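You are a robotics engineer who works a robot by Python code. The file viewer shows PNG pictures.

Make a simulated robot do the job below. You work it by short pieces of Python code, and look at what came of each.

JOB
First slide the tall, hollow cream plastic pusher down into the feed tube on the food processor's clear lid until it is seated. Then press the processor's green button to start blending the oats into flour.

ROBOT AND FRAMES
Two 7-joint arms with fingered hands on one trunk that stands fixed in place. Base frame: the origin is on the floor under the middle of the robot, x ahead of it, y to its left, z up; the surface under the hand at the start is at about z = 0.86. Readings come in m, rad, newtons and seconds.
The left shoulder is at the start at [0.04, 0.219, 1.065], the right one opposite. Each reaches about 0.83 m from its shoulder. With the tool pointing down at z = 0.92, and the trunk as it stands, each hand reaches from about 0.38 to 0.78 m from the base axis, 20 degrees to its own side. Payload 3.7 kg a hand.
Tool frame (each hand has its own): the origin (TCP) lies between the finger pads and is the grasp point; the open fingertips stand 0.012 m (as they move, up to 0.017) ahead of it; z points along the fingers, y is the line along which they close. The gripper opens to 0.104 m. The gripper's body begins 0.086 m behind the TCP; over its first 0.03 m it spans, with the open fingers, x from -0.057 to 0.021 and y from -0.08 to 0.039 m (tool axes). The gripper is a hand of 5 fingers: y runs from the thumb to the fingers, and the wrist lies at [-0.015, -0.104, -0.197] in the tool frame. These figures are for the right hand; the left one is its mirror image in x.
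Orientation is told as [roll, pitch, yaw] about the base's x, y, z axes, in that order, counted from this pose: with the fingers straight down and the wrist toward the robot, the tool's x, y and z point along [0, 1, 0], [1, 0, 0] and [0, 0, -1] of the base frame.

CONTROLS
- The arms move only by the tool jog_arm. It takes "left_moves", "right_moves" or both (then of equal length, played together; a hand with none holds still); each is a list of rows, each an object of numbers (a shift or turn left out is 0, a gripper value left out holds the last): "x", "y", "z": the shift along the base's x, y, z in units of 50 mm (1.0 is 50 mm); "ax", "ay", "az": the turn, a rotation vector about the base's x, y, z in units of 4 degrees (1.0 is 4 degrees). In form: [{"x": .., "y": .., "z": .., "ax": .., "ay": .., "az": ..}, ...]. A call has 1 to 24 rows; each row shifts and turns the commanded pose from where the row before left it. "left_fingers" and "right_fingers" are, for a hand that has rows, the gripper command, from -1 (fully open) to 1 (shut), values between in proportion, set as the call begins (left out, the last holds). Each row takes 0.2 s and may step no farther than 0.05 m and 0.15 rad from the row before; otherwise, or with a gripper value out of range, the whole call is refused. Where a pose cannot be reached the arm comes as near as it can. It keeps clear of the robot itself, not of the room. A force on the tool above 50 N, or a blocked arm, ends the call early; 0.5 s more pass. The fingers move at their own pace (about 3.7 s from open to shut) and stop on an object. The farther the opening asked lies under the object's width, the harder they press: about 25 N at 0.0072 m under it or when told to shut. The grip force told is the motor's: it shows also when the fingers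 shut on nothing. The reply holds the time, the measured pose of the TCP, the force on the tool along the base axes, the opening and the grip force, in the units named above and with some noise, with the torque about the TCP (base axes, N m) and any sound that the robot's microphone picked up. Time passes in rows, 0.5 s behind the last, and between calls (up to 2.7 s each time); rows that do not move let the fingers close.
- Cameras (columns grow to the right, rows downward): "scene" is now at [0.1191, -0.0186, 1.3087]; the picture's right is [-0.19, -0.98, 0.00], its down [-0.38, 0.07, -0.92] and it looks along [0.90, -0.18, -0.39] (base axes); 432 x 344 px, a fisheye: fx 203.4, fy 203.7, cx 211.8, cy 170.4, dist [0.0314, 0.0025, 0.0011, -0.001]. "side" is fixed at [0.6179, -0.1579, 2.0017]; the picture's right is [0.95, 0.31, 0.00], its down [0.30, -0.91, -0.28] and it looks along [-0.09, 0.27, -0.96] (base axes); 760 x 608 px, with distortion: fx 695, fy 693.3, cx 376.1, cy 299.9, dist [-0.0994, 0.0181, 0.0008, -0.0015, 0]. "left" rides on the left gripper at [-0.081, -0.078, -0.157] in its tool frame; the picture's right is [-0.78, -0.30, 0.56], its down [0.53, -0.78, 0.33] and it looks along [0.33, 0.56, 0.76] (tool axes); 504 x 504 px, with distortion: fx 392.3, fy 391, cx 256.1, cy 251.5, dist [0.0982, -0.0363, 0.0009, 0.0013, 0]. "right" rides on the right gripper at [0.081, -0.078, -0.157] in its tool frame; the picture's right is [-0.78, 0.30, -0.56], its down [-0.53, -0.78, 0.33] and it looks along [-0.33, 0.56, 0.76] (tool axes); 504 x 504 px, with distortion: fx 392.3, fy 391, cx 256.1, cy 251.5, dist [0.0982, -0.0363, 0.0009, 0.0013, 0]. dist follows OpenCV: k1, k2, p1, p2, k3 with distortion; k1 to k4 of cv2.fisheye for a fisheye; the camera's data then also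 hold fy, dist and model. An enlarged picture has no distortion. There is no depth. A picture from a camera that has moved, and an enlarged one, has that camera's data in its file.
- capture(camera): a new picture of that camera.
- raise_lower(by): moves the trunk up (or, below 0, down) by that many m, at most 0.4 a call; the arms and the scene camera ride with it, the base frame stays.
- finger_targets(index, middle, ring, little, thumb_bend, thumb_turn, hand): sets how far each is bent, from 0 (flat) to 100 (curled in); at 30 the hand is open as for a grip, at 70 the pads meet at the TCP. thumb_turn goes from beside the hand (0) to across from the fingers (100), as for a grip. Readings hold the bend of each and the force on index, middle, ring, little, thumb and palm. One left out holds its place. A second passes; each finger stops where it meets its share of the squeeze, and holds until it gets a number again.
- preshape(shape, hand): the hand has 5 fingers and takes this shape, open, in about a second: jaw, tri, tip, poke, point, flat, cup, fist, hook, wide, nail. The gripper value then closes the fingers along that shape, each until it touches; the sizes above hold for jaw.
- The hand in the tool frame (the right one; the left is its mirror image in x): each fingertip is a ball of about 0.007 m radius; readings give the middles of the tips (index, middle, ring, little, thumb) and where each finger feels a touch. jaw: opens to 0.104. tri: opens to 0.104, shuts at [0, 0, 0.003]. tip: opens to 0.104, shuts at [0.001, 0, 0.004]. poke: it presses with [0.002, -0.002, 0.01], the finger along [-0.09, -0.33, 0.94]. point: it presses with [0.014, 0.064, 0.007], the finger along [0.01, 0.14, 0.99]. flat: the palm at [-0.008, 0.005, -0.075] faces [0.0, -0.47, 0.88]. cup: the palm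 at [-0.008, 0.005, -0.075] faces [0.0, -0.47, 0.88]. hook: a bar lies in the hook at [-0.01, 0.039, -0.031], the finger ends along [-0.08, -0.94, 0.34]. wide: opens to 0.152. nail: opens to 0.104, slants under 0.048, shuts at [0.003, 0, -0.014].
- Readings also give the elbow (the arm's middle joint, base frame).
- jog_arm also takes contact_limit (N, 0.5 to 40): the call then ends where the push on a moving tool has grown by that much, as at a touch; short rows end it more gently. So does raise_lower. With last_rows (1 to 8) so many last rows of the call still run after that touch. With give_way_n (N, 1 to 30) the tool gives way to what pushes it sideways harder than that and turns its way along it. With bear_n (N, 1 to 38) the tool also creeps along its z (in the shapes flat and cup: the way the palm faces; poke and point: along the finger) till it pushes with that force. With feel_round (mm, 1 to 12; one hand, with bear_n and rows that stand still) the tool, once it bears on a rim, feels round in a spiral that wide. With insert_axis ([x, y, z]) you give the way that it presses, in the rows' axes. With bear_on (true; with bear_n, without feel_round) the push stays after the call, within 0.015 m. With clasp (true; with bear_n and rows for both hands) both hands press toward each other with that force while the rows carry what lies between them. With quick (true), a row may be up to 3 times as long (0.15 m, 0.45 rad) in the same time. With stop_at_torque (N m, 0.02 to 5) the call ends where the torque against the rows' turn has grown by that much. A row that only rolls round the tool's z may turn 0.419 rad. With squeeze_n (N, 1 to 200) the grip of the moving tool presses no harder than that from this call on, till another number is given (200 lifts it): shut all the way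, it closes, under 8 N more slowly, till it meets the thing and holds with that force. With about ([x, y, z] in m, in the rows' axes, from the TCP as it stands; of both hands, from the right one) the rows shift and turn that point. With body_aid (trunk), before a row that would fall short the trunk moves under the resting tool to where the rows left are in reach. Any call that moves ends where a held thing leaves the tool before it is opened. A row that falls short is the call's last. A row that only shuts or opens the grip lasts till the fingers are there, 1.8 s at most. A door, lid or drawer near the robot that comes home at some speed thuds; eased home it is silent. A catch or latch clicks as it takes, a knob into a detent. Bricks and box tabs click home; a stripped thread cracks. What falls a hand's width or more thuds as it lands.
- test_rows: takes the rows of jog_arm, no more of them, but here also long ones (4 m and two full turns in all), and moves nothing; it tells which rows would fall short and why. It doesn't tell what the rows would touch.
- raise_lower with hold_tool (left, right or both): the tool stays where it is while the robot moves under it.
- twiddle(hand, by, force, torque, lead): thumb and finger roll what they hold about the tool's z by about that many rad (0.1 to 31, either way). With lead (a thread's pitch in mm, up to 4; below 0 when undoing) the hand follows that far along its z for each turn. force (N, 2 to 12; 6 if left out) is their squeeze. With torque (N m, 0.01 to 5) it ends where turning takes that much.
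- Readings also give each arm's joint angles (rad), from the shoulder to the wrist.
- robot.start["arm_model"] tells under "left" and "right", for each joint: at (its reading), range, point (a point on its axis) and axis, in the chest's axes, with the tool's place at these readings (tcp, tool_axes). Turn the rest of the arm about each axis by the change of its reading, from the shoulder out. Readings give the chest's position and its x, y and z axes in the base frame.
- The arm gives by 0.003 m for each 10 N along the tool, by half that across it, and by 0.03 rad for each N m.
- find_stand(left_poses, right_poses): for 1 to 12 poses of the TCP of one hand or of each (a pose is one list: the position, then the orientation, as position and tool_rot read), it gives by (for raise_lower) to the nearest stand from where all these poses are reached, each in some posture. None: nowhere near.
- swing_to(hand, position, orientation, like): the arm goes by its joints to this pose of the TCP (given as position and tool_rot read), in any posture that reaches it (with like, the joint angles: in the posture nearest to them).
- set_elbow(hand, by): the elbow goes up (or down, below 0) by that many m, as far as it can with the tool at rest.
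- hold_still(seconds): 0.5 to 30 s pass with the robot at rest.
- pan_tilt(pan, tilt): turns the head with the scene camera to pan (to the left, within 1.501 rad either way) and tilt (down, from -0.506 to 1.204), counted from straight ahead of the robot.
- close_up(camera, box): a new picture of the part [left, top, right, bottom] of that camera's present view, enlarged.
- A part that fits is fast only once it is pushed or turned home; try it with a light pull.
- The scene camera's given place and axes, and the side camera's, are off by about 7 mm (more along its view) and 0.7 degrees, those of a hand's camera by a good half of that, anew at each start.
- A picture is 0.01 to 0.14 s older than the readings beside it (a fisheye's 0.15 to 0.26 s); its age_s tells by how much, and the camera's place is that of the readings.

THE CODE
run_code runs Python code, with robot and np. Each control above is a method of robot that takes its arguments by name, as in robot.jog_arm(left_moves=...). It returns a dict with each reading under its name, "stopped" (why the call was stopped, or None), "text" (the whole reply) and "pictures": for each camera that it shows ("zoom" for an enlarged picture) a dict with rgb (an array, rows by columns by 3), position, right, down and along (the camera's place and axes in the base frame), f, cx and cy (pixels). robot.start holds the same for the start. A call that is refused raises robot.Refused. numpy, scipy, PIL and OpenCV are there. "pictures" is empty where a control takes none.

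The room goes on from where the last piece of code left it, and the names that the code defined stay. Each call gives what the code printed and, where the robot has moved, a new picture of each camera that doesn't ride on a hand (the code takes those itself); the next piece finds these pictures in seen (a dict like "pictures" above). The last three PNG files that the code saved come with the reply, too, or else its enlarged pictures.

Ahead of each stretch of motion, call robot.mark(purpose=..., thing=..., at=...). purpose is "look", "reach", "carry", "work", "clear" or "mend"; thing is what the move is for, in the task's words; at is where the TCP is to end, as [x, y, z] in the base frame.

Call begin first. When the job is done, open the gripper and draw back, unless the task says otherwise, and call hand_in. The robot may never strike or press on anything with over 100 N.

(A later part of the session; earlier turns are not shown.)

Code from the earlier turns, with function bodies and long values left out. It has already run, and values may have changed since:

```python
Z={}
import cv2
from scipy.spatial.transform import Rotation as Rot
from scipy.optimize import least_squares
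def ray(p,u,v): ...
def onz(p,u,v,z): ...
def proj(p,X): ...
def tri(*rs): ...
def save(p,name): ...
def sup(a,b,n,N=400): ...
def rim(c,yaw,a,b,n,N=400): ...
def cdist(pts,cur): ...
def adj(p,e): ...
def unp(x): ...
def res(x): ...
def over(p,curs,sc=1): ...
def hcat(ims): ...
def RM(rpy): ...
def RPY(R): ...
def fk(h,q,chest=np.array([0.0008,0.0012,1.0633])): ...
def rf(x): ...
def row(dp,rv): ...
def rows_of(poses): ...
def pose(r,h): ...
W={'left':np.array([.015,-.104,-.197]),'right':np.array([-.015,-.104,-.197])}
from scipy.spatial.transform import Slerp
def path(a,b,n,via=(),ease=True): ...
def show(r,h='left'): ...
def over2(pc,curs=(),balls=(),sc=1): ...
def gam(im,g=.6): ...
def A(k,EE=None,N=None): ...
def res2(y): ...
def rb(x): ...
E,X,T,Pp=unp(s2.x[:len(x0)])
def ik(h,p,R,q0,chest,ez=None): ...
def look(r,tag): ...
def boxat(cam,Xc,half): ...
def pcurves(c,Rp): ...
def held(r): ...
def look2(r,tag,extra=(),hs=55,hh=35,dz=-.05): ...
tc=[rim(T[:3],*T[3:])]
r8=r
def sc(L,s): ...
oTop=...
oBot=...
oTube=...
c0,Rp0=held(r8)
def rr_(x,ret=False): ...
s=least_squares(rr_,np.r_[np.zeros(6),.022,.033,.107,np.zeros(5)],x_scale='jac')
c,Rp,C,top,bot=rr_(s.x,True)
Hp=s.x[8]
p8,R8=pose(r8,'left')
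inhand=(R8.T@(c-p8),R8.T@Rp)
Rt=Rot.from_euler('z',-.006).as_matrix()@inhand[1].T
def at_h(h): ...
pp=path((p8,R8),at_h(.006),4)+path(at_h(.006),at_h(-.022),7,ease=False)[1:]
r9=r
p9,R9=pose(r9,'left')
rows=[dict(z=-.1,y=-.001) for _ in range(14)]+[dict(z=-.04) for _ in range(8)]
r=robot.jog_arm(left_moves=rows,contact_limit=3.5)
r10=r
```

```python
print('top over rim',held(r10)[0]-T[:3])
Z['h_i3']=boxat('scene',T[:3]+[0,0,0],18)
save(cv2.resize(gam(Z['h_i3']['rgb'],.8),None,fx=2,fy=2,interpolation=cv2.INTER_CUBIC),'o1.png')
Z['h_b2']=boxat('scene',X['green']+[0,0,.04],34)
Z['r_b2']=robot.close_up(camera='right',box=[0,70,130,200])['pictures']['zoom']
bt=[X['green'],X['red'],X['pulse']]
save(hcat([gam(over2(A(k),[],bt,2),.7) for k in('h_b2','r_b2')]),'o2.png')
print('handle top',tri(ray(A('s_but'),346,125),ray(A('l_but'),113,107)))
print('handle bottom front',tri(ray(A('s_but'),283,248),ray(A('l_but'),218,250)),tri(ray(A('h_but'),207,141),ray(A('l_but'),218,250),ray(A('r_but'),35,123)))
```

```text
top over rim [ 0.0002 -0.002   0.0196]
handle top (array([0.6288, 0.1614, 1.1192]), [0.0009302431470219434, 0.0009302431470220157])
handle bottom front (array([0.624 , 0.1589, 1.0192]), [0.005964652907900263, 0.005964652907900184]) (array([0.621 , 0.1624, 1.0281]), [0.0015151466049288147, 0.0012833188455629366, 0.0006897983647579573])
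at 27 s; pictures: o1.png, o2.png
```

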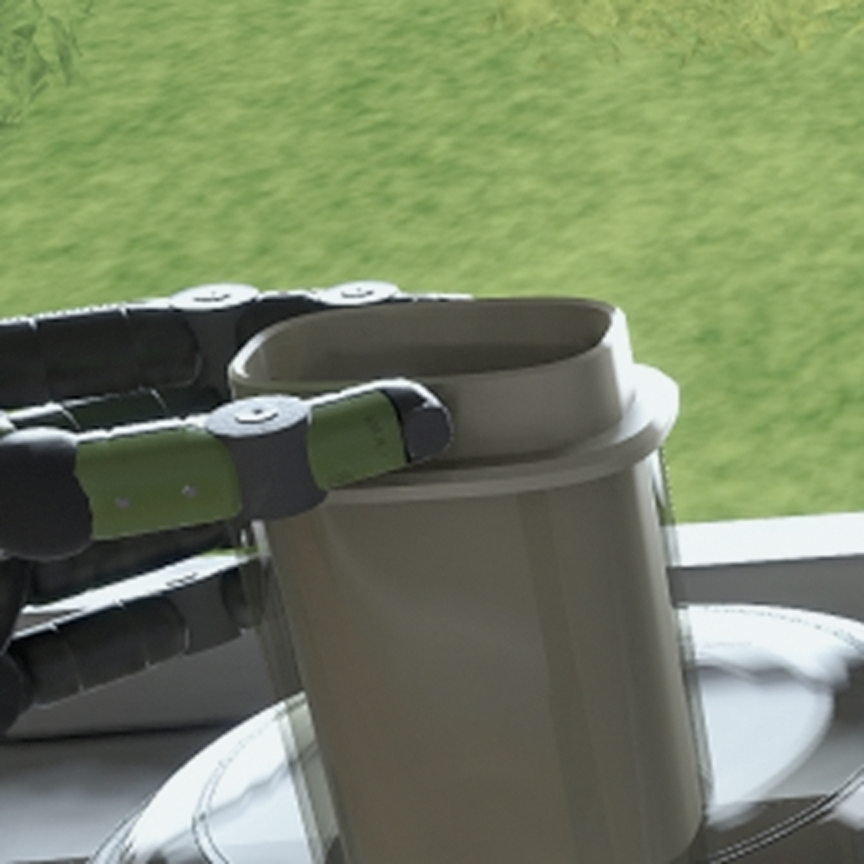

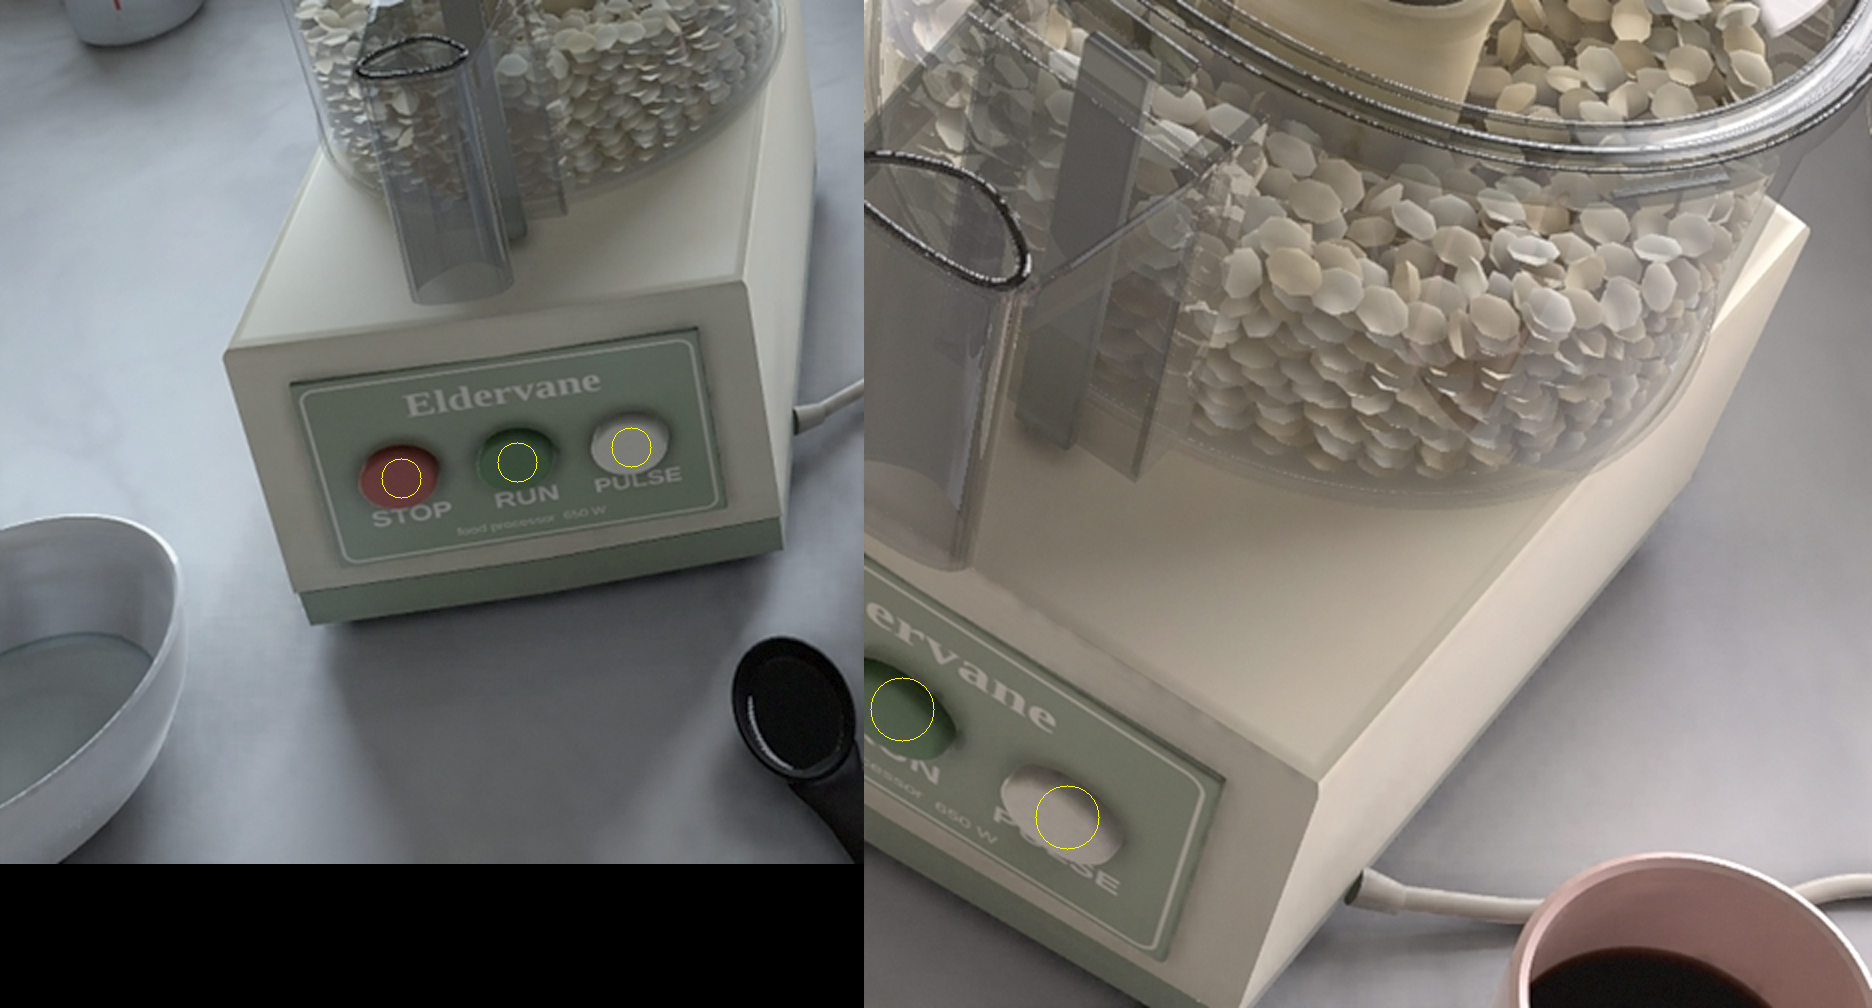

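```python
robot.mark(purpose='clear',thing='cream plastic pusher',at=[0.727,0.232,1.255])
r=robot.finger_targets(index=30,thumb_bend=30,hand='left');show(r);r11=r
Z['h_i4']=boxat('scene',T[:3]+[0,0,-.02],24);Z['s_i4']=boxat('side',T[:3]+[.01,0.01,0],60)
save(hcat([gam(Z['h_i4']['rgb'],.8),Z['s_i4']['rgb']]),'o1.png')
cur=pose(r11,'left')
Rb=Rot.from_euler('y',25,degrees=True).as_matrix()@RM(np.radians([-90,0,72]))
ptip=np.array([-.014,.063,0.]) # middle of the stretched index's tip
G=X['green']
preb=(G+[-.007-.035,0,.008]-Rb@ptip,Rb)
print('pre',preb[0],RPY(Rb),'finger',Rb@[-.01,.14,.99],'wrist',preb[0]+Rb@W['left'])
def path2(a,b,n,via,s0):
    pp=path(a,b,n,via);sl=Slerp([0,1],Rot.from_matrix([a[1],b[1]]))
    t=np.clip((np.linspace(0,1,n+1)-s0)/(1-s0),0,1);s=np.clip(3*t**2-2*t**3,0,1)
    return [(p,sl(x).as_matrix()) for (p,_),x in zip(pp,s)]
pp=path2(cur,preb,24,[np.array([.729,.195,1.248]),np.array([.715,.236,1.252]),np.array([.62,.245,1.22]),np.array([.535,.17,1.09])],.25)
hp=np.array(r11['left_fingertips']+[[x,y,z] for x in(-.024,.058) for y in(-.068,.074) for z in(-.129,.005)]+[[-.081,-.078,-.157],[.015,-.104,-.197]])
def clr(P):
    def cyl(c,rad,z0,z1): return np.hypot(np.maximum(np.hypot(P[:,0]-c[0],P[:,1]-c[1])-rad,0),np.maximum(np.maximum(z0-P[:,2],P[:,2]-z1),0)).min()
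    def box(a,b): return np.linalg.norm(np.maximum(np.maximum(a-P,P-b),0),axis=1).min()
    return np.array([box([.711,.12,1.15],[.77,.202,1.256]),cyl((.779,.161),.098,1,1.16),box([.615,.143,1.02],[.7,.18,1.13]),box([.635,.079,.86],[.87,.246,1.]),cyl((.601,.326),.065,.86,.93),cyl((.68,-.01),.05,.86,.96),P[:,2].min()-.86])
for p,R in pp: print(p,clr(hp@R.T+p))
rows=rows_of(pp);print(robot.test_rows(left_moves=rows)['text'])
print(max(np.linalg.norm([w['x'],w['y'],w['z']]) for w in rows),max(np.radians(4*np.linalg.norm([w['ax'],w['ay'],w['az']])) for w in rows))
```

```text
time: 27.8
left_position: [0.7296, 0.1642, 1.2432]
left_tool_rot: [-1.585, 0.068, 0.105]
left_contact_force: [-0.7, 0.9, 0.9]
left_mean force: [0.06, 0.53, 0.33]
left_wrist_torque: [-0.05, 0.02, 0.0]
left_finger_gap: 0.0831
left_gripper_force: 0.0
left_shape: fingers
left_bend: [36.0, 30.0, 30.0, 30.0, 33.0, 99.0]
left_finger forces: [0.0, 0.0, 0.1, 0.0, 0.0, 0.1]
left_fingertips: [[-0.0063, 0.0504, 0.0052], [0.0108, 0.0589, 0.004], [0.0291, 0.0597, 0.0001], [0.0427, 0.0568, -0.0195], [0.0008, -0.0479, 0.0052]]
left_joint angles: [1.269, 0.506, -0.719, 0.827, 2.098, -0.777, 0.51]
left_elbow: [0.3142, 0.3602, 1.1673]
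trunk travel left (down, up): [-0.472, 0.0]
chest position: [0.0044, 0.0011, 1.233]
chest axes: [[1.0, 0.0, -0.0029], [0.0, 1.0, -0.0006], [0.0029, 0.0006, 1.0]]
head pan, tilt: [-0.192, 0.4]
pre [0.5703 0.1021 0.9441] [-1.1534  0.131   1.2844] finger [ 0.8968 -0.1728 -0.4071] wrist [0.365  0.064  1.0233]
[0.7296 0.1642 1.2432] [0.0106 0.0204 0.06   0.1804 0.2581 0.256  0.3185]
[0.7297 0.1667 1.2436] [0.0106 0.0208 0.0604 0.1808 0.2585 0.2574 0.3189]
[0.7298 0.174  1.2448] [0.0108 0.022  0.0616 0.182  0.2597 0.2618 0.3201]
[0.7296 0.1858 1.2466] [0.0106 0.0238 0.0634 0.1838 0.2615 0.269  0.3219]
[0.7281 0.202  1.249 ] [0.0091 0.0262 0.0664 0.1862 0.2639 0.2795 0.3243]
[0.7231 0.2215 1.2513] [0.0202 0.0285 0.0738 0.1885 0.2663 0.2926 0.3266]
[0.7117 0.2396 1.2518] [0.0379 0.029  0.0828 0.189  0.2667 0.3047 0.3271]
[0.6916 0.2505 1.2482] [0.0493 0.0252 0.0864 0.1853 0.2638 0.3112 0.3237]
[0.6643 0.2532 1.2399] [0.0533 0.0187 0.0842 0.1768 0.2546 0.3109 0.316 ]
[0.6333 0.2486 1.227 ] [0.0558 0.0258 0.0839 0.1629 0.2364 0.2977 0.3025]
[0.6039 0.2394 1.2099] [0.0599 0.0445 0.0745 0.1446 0.2173 0.2819 0.2844]
[0.5793 0.2275 1.1893] [0.072  0.0628 0.0669 0.1228 0.1943 0.2653 0.2627]
[0.5601 0.2135 1.1659] [0.0854 0.0693 0.0558 0.0994 0.17   0.2484 0.2384]
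[0.5465 0.1985 1.1405] [0.097  0.0768 0.0438 0.0791 0.1453 0.232  0.2122]
[0.5382 0.1833 1.1142] [0.1085 0.0838 0.0398 0.0644 0.1218 0.2168 0.1852]
[0.5349 0.1688 1.0878] [0.1228 0.0876 0.0338 0.0581 0.1012 0.2039 0.1585]
[0.5358 0.1557 1.0622] [0.1382 0.0886 0.029  0.0606 0.0853 0.1937 0.133 ]
[0.5396 0.1439 1.038 ] [0.1538 0.0877 0.0244 0.0607 0.0757 0.1737 0.1091]
[0.5452 0.1335 1.0156] [0.169  0.0855 0.02   0.0445 0.0733 0.1504 0.0873]
[0.5514 0.1245 0.9955] [0.1832 0.0829 0.0224 0.0356 0.077  0.1298 0.068 ]
[0.5575 0.1168 0.9781] [0.1961 0.0815 0.0354 0.0334 0.0821 0.1125 0.0515]
[0.5628 0.1106 0.9638] [0.2069 0.0828 0.0481 0.0317 0.0865 0.0957 0.0381]
[0.5668 0.106  0.9532] [0.2152 0.0854 0.058  0.0305 0.09   0.0837 0.0282]
[0.5694 0.1031 0.9465] [0.2205 0.0876 0.0643 0.0297 0.0922 0.0766 0.022 ]
[0.5703 0.1021 0.9441] [0.2224 0.0885 0.0665 0.0295 0.093  0.0742 0.0199]
every row is in reach
left fingertips at the last pose, as now bent (base frame): [[0.59, 0.148, 0.941], [0.585, 0.157, 0.925], [0.574, 0.159, 0.911], [0.551, 0.162, 0.906], [0.56, 0.054, 0.948]]
0.7043501059238924 0.10019997022379551
at 28 s; pictures: scene, side, o1.png
```

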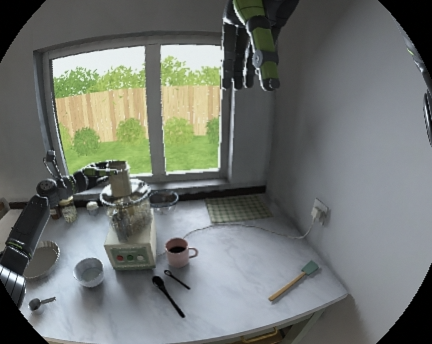

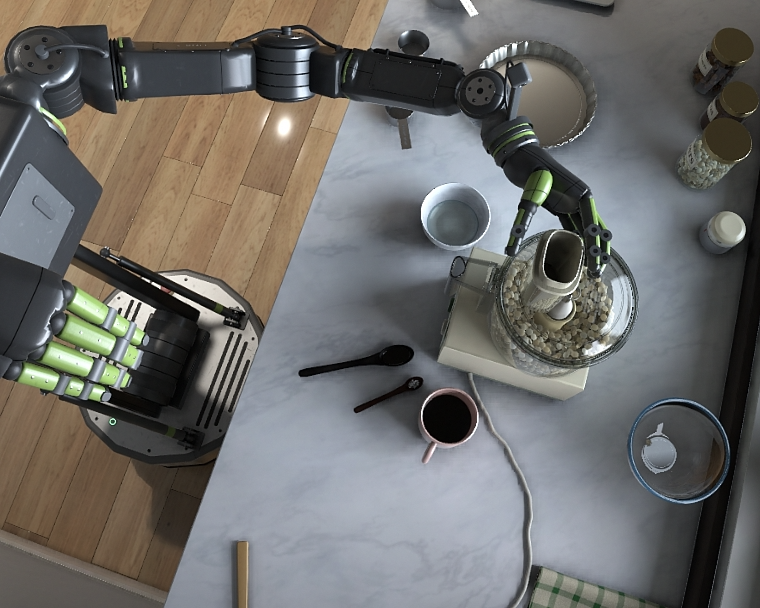

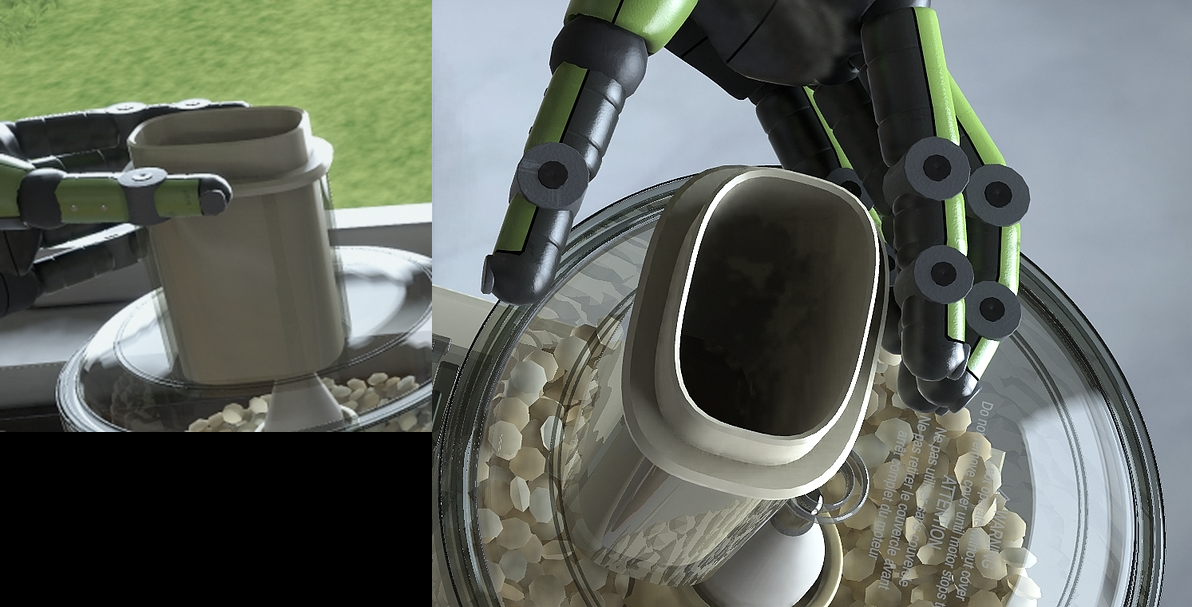

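```python
sp=tri(ray(A('h_b2'),398,352),ray(A('s_but'),57,538),ray(A('h_but'),375,357));print('spoon',sp)
assert sp[0][2]<.882
pp=path2(cur,preb,24,[np.array([.732,.198,1.251]),np.array([.718,.241,1.260]),np.array([.615,.25,1.228]),np.array([.524,.168,1.085])],.25)
print(np.min([clr(hp@R.T+p) for p,R in pp],0))
rows=rows_of(pp);t=robot.test_rows(left_moves=rows)['text'];print(t);assert t.startswith('every')
robot.mark(purpose='reach',thing="processor's green button",at=[float(v) for v in preb[0]])
r=robot.jog_arm(left_moves=rows,squeeze_n=200);print(r['stopped'],r['left_position'],r['left_contact_force'])
if not r['stopped']:
    r=robot.preshape(shape='point',hand='left')
show(r);r12=r
def look3(r,tag):
    p,R=pose(r,'left');tp=np.array(r['left_fingertips'])@R.T+p;print('tips - green',tp-G)
    Z['s_'+tag]=boxat('side',G+[-.02,-.01,0],55);Z['h_'+tag]=boxat('scene',G+[-.02,0,0],30);Z['l_'+tag]=boxat('left',G,110)
    save(hcat([gam(over2(A(k+tag),[],[G,tp[0]]),.7) for k in('s_','l_','h_')]),'o1.png')
look3(r12,'p1')
```

```text
spoon (array([0.5751, 0.071 , 0.8741]), [0.0002666789894244022, 5.804693984947193e-05, 0.00022525691282224494])
[0.0106 0.0204 0.0259 0.0295 0.0744 0.0742 0.0199]
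every row is in reach
left fingertips at the last pose, as now bent (base frame): [[0.59, 0.148, 0.942], [0.585, 0.157, 0.925], [0.574, 0.159, 0.911], [0.551, 0.162, 0.906], [0.56, 0.055, 0.948]]
None [0.5694, 0.1026, 0.9455] [0.9, 0.4, -1.1]
time: 35.8
left_position: [0.5694, 0.1025, 0.9455]
left_tool_rot: [-1.155, 0.129, 1.287]
left_contact_force: [0.4, -0.2, 0.1]
left_wrist_torque: [-0.03, 0.02, 0.01]
left_finger_gap: 0.0001
left_gripper_force: 0.1
left_shape: point
left_bend: [27.0, 97.0, 96.0, 96.0, 97.0, 59.0]
left_finger forces: [0.0, 0.0, 0.0, 0.0, 0.0, 0.1]
left_fingertips: [[-0.0141, 0.0649, -0.0007], [0.0104, -0.0079, -0.0525], [0.0251, -0.0103, -0.0567], [0.0354, -0.0096, -0.059], [-0.0189, 0.0316, -0.026]]
left_joint angles: [0.428, 0.255, -0.848, 1.785, -0.592, -1.44, 2.609]
left_elbow: [0.1815, 0.2846, 0.9546]
trunk travel left (down, up): [-0.472, 0.0]
chest position: [0.0023, 0.0006, 1.2353]
chest axes: [[1.0, 0.0, -0.0018], [0.0, 1.0, 0.0003], [0.0018, -0.0003, 1.0]]
head pan, tilt: [-0.192, 0.4]
tips - green [[-0.0431  0.0025  0.0096]
 [-0.1184 -0.0509  0.0175]
 [-0.1289 -0.0519  0.0062]
 [-0.135  -0.0506 -0.0023]
 [-0.0722 -0.0214  0.0284]]
at 36 s; pictures: scene, side, o1.png
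```

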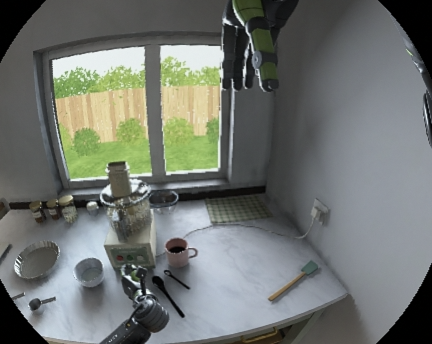

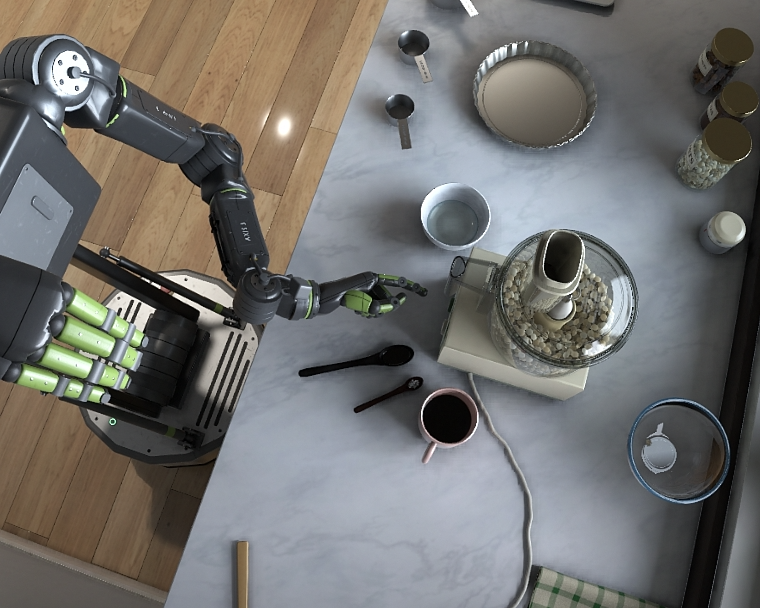

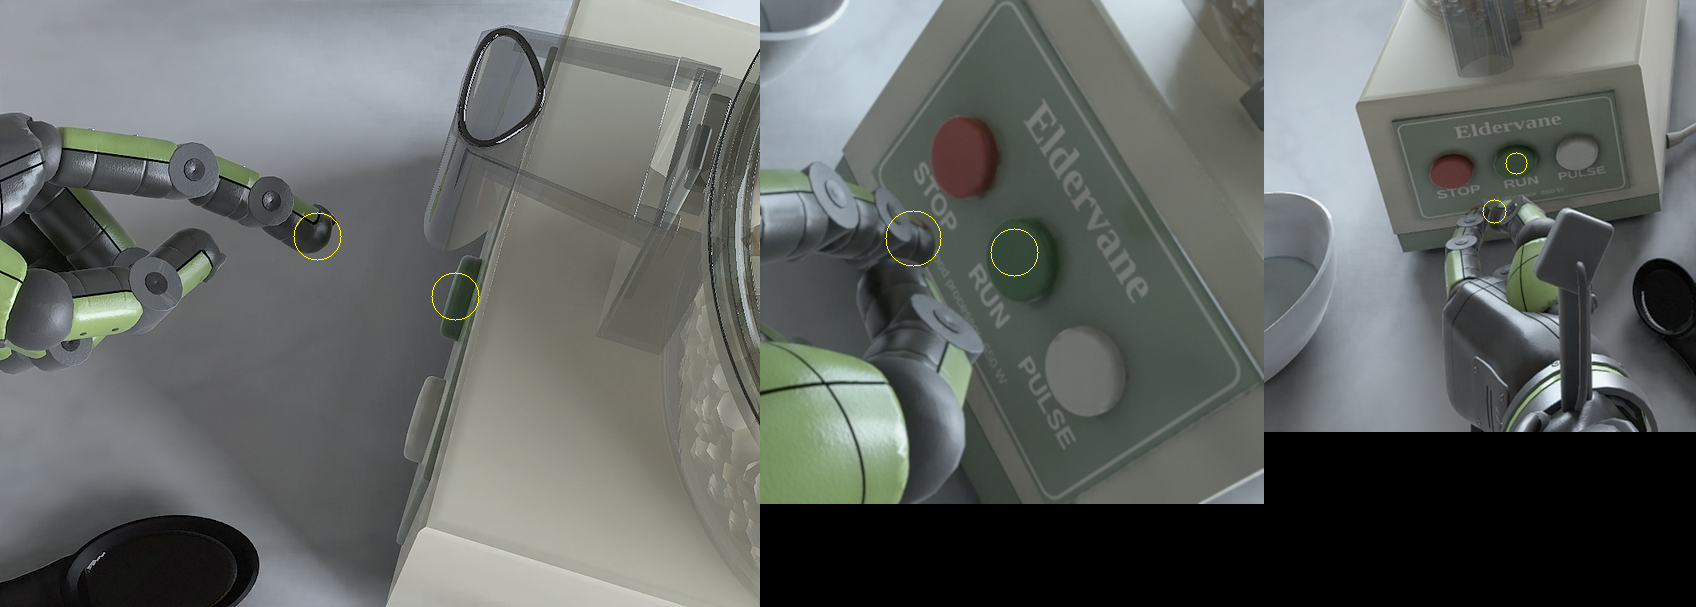

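```python
Z['h_k']=boxat('scene',T[:3]+[0,0,-.035],24);Z['s_k']=boxat('side',[.77,.16,1.17],85)
save(cv2.resize(gam(Z['h_k']['rgb'],.8),None,fx=2,fy=2,interpolation=cv2.INTER_CUBIC),'o1.png');save(Z['s_k'],'o2.png')
```

```text
at 36 s; pictures: o1.png, o2.png
```

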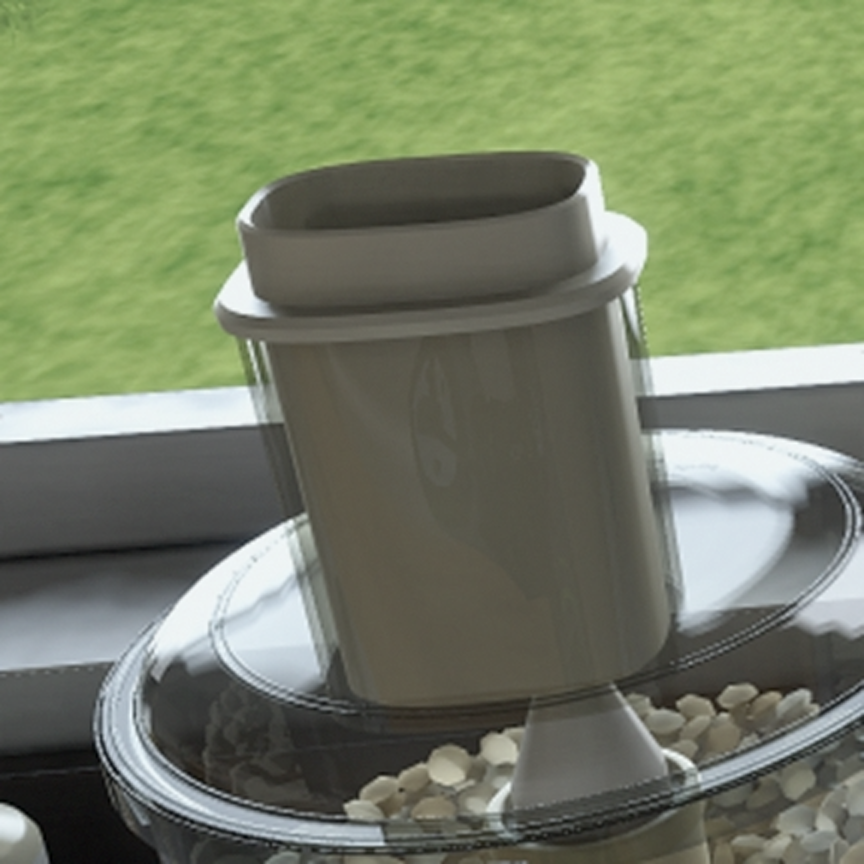

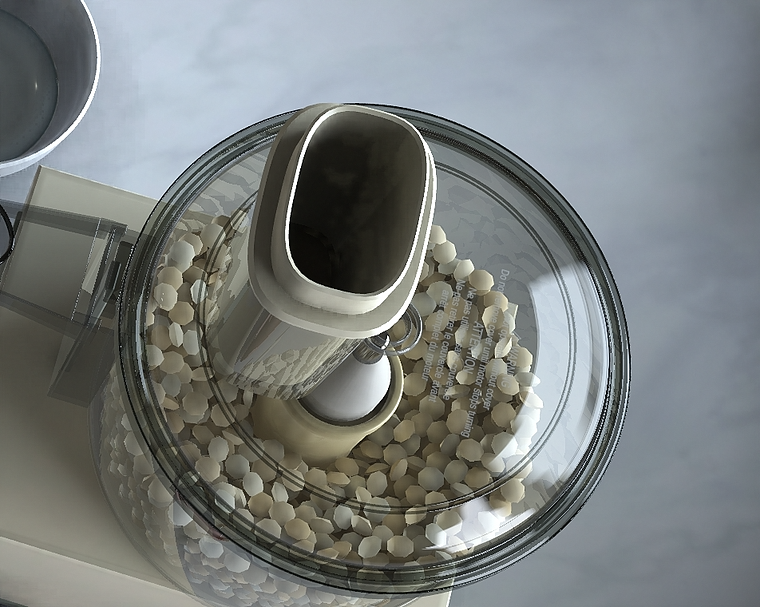

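```python
p12,R12=pose(r12,'left')
d=np.array([.031,-.003,-.0095])
rows=[row(d/7,[0,0,0]) for _ in range(7)]+[dict(x=.03) for _ in range(11)]
robot.mark(purpose='work',thing="processor's green button",at=[float(v) for v in p12+d+[.011,0,0]])
r=robot.jog_arm(left_moves=rows,contact_limit=8);show(r);r13=r
look3(r13,'p2')
save(boxat('side',[.77,.16,1.17],85),'o2.png')
```

```text
time: 39.7
left_position: [0.6092, 0.0987, 0.9339]
left_tool_rot: [-1.156, 0.129, 1.306]
left_contact_force: [-2.5, -0.5, -1.4]
left_wrist_torque: [-0.06, 0.03, 0.16]
left_finger_gap: 0.0001
left_gripper_force: 0.1
left_shape: point
left_bend: [28.0, 100.0, 100.0, 100.0, 99.0, 87.0]
left_finger forces: [2.6, 0.0, 0.0, 0.1, 0.0, 0.1]
left_fingertips: [[-0.0137, 0.0632, 0.0003], [0.0097, -0.0066, -0.0582], [0.0252, -0.0089, -0.0624], [0.0365, -0.0094, -0.0671], [-0.0177, 0.0307, -0.0264]]
left_touch: [[-0.0182, 0.0693, 0.0046], -, -, -, -]
left_joint angles: [0.51, 0.199, -0.834, 1.597, -0.576, -1.36, 2.646]
left_elbow: [0.2049, 0.2667, 0.9688]
left joints allow a turn about the tool's z of: [4.014, -1.571]
trunk travel left (down, up): [-0.472, 0.0]
chest position: [0.002, 0.0005, 1.2351]
chest axes: [[1.0, 0.0, -0.0015], [0.0, 1.0, 0.0004], [0.0015, -0.0004, 1.0]]
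head pan, tilt: [-0.192, 0.4]
heard: click
stopped in row 17 (left hand): the force on the tool changed by as much as was asked; the commanded pose now lies on the row's line, as far along as the tool got
tips - green [[-0.0043 -0.0028 -0.0025]
 [-0.0831 -0.0528  0.0086]
 [-0.0938 -0.0539 -0.0035]
 [-0.1028 -0.0531 -0.0118]
 [-0.0342 -0.0261  0.016 ]]
at 44 s; pictures: scene, side, o1.png, o2.png
```

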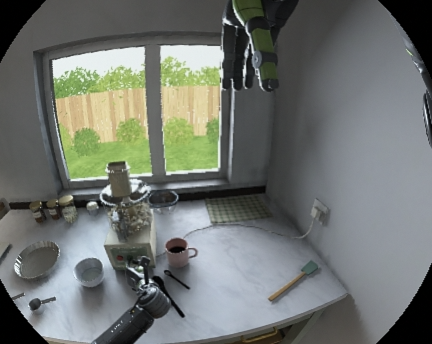

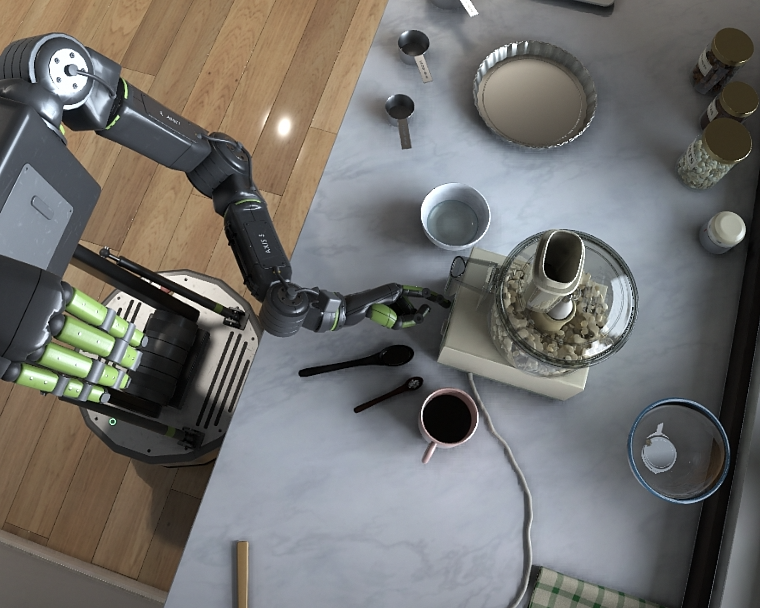

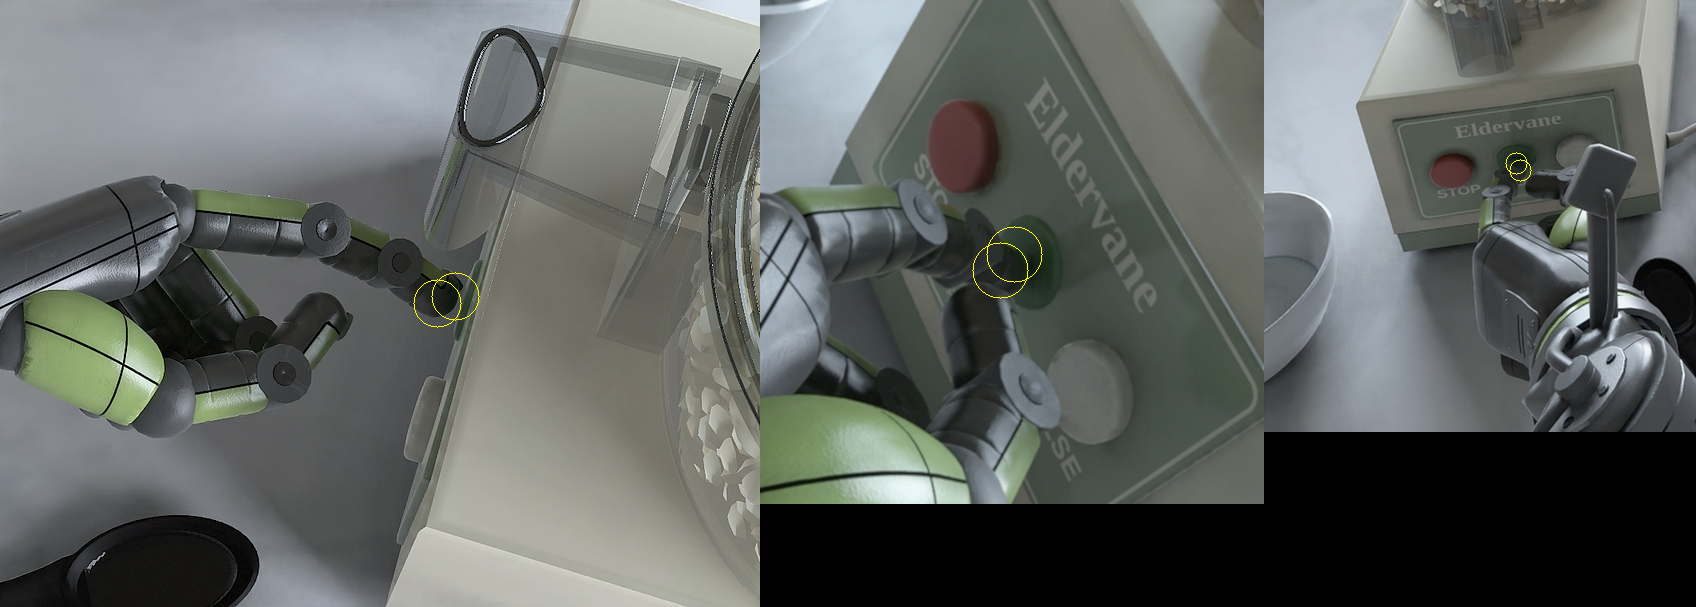

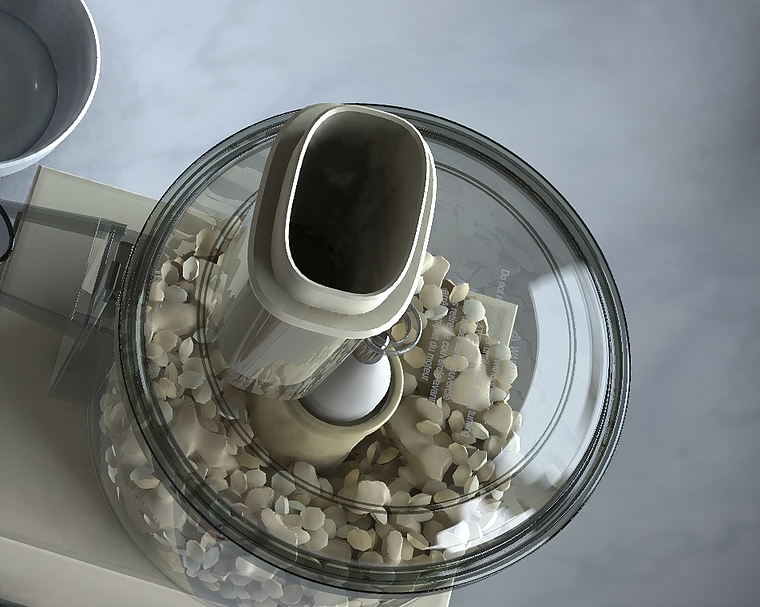

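```python
cur=pose(r13,'left');end=(cur[0]+[-.11,0,.09],cur[1])
rows=rows_of(path(cur,end,9,via=[cur[0]+[-.04,0,.01]]))
t=robot.test_rows(left_moves=rows)['text'];print(t);assert t.startswith('every')
robot.mark(purpose='clear',thing="processor's green button",at=[float(v) for v in end[0]])
r=robot.jog_arm(left_moves=rows);print(r['stopped'],r.get('heard'))
a=boxat('side',[.77,.16,1.17],85)
r=robot.preshape(shape='jaw',hand='left');show(r)
b=boxat('side',[.77,.16,1.17],85)
save(hcat([a['rgb'],b['rgb']]),'o1.png')
save(cv2.resize(gam(boxat('scene',[.72,.16,1.07],62)['rgb'],.8),None,fx=2,fy=2,interpolation=cv2.INTER_CUBIC),'o2.png')
```

```text
every row is in reach
left fingertips at the last pose, as now bent (base frame): [[0.524, 0.159, 1.029], [0.444, 0.11, 1.04], [0.434, 0.109, 1.028], [0.424, 0.11, 1.019], [0.493, 0.137, 1.048]]
None None
time: 52.0
left_position: [0.5003, 0.098, 1.0246]
left_tool_rot: [-1.151, 0.131, 1.294]
left_contact_force: [-0.7, 0.6, -0.1]
left_wrist_torque: [0.02, 0.0, -0.05]
left_finger_gap: 0.0961
left_gripper_force: 0.0
left_shape: jaw
left_bend: [30.0, 33.0, 37.0, 43.0, 34.0, 97.0]
left_finger forces: [0.0, 0.0, 0.0, 0.1, 0.0, 0.1]
left_fingertips: [[-0.0059, 0.059, 0.0032], [0.0109, 0.0538, 0.0043], [0.0273, 0.0502, 0.0015], [0.0429, 0.0452, -0.0138], [-0.0017, -0.0541, 0.0024]]
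left_joint angles: [0.41, 0.246, -0.857, 2.15, -0.616, -1.742, 2.412]
left_elbow: [0.1754, 0.2816, 0.953]
trunk travel left (down, up): [-0.472, 0.0]
chest position: [0.0021, 0.0006, 1.2355]
chest axes: [[1.0, 0.0, -0.0016], [0.0, 1.0, 0.0003], [0.0016, -0.0003, 1.0]]
head pan, tilt: [-0.192, 0.4]
at 55 s; pictures: scene, side, o1.png, o2.png
```

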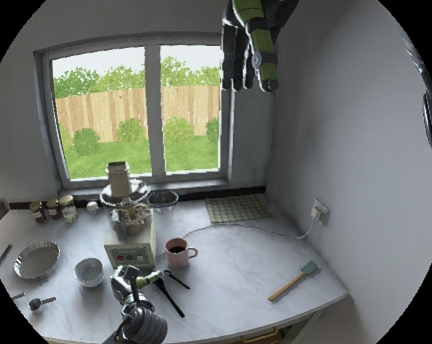

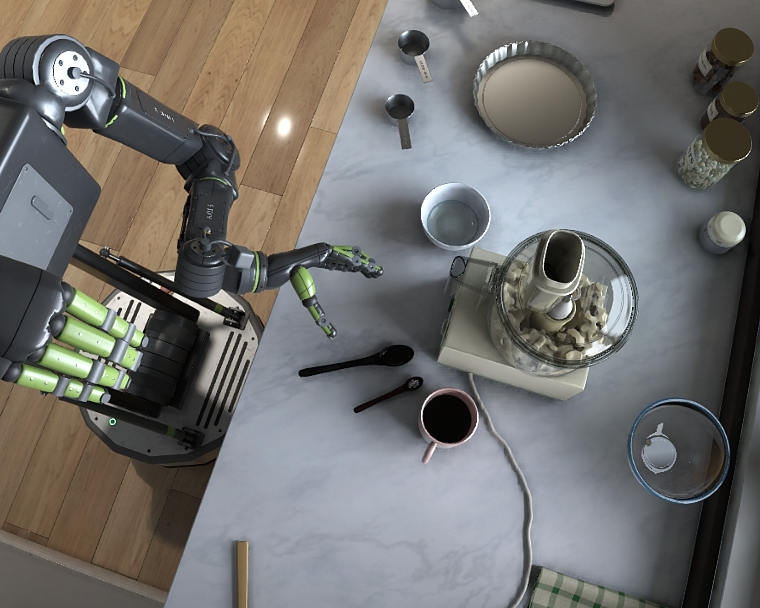

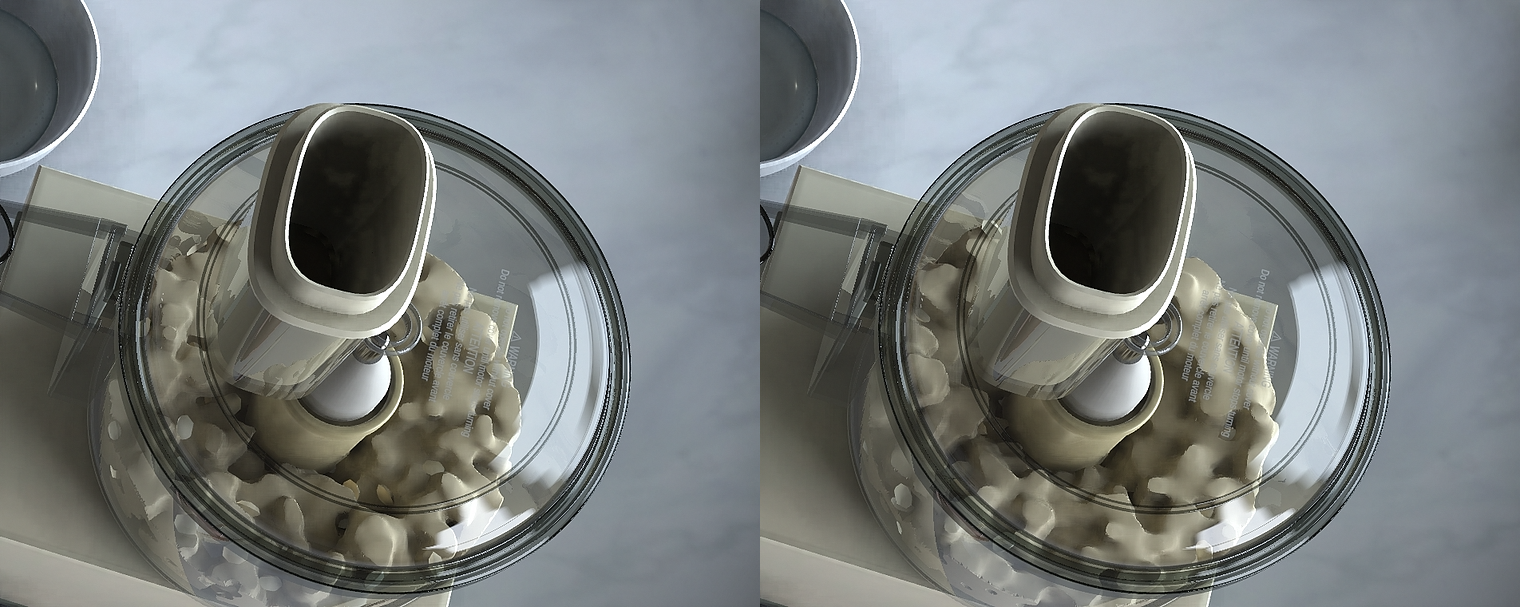

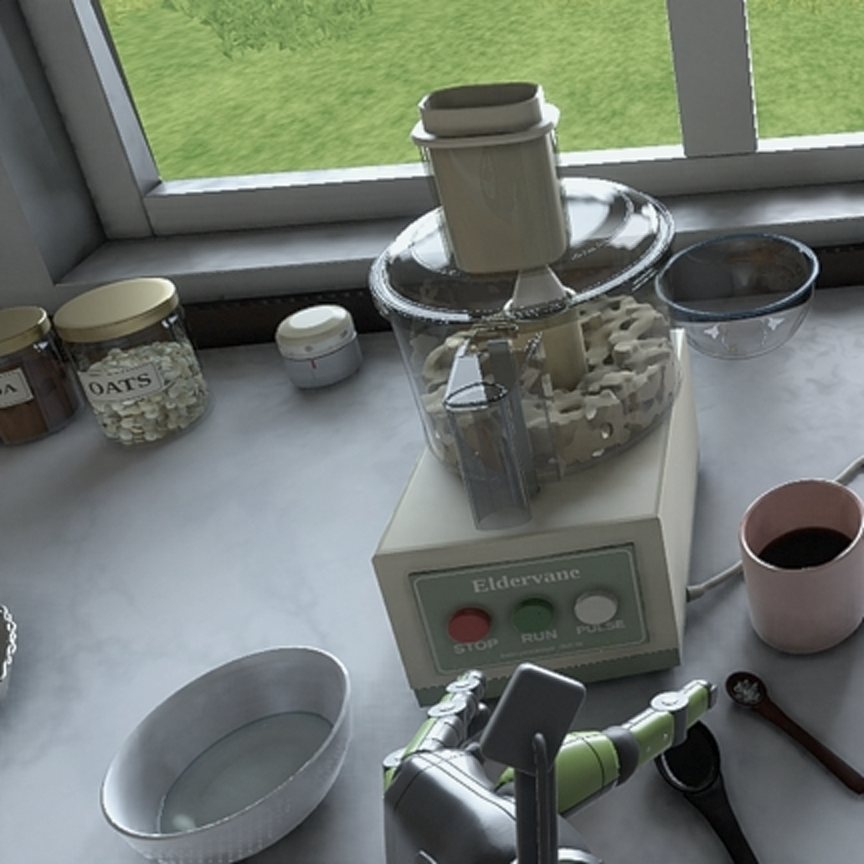

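Request:
hand_in()

```text
Handed in.
```

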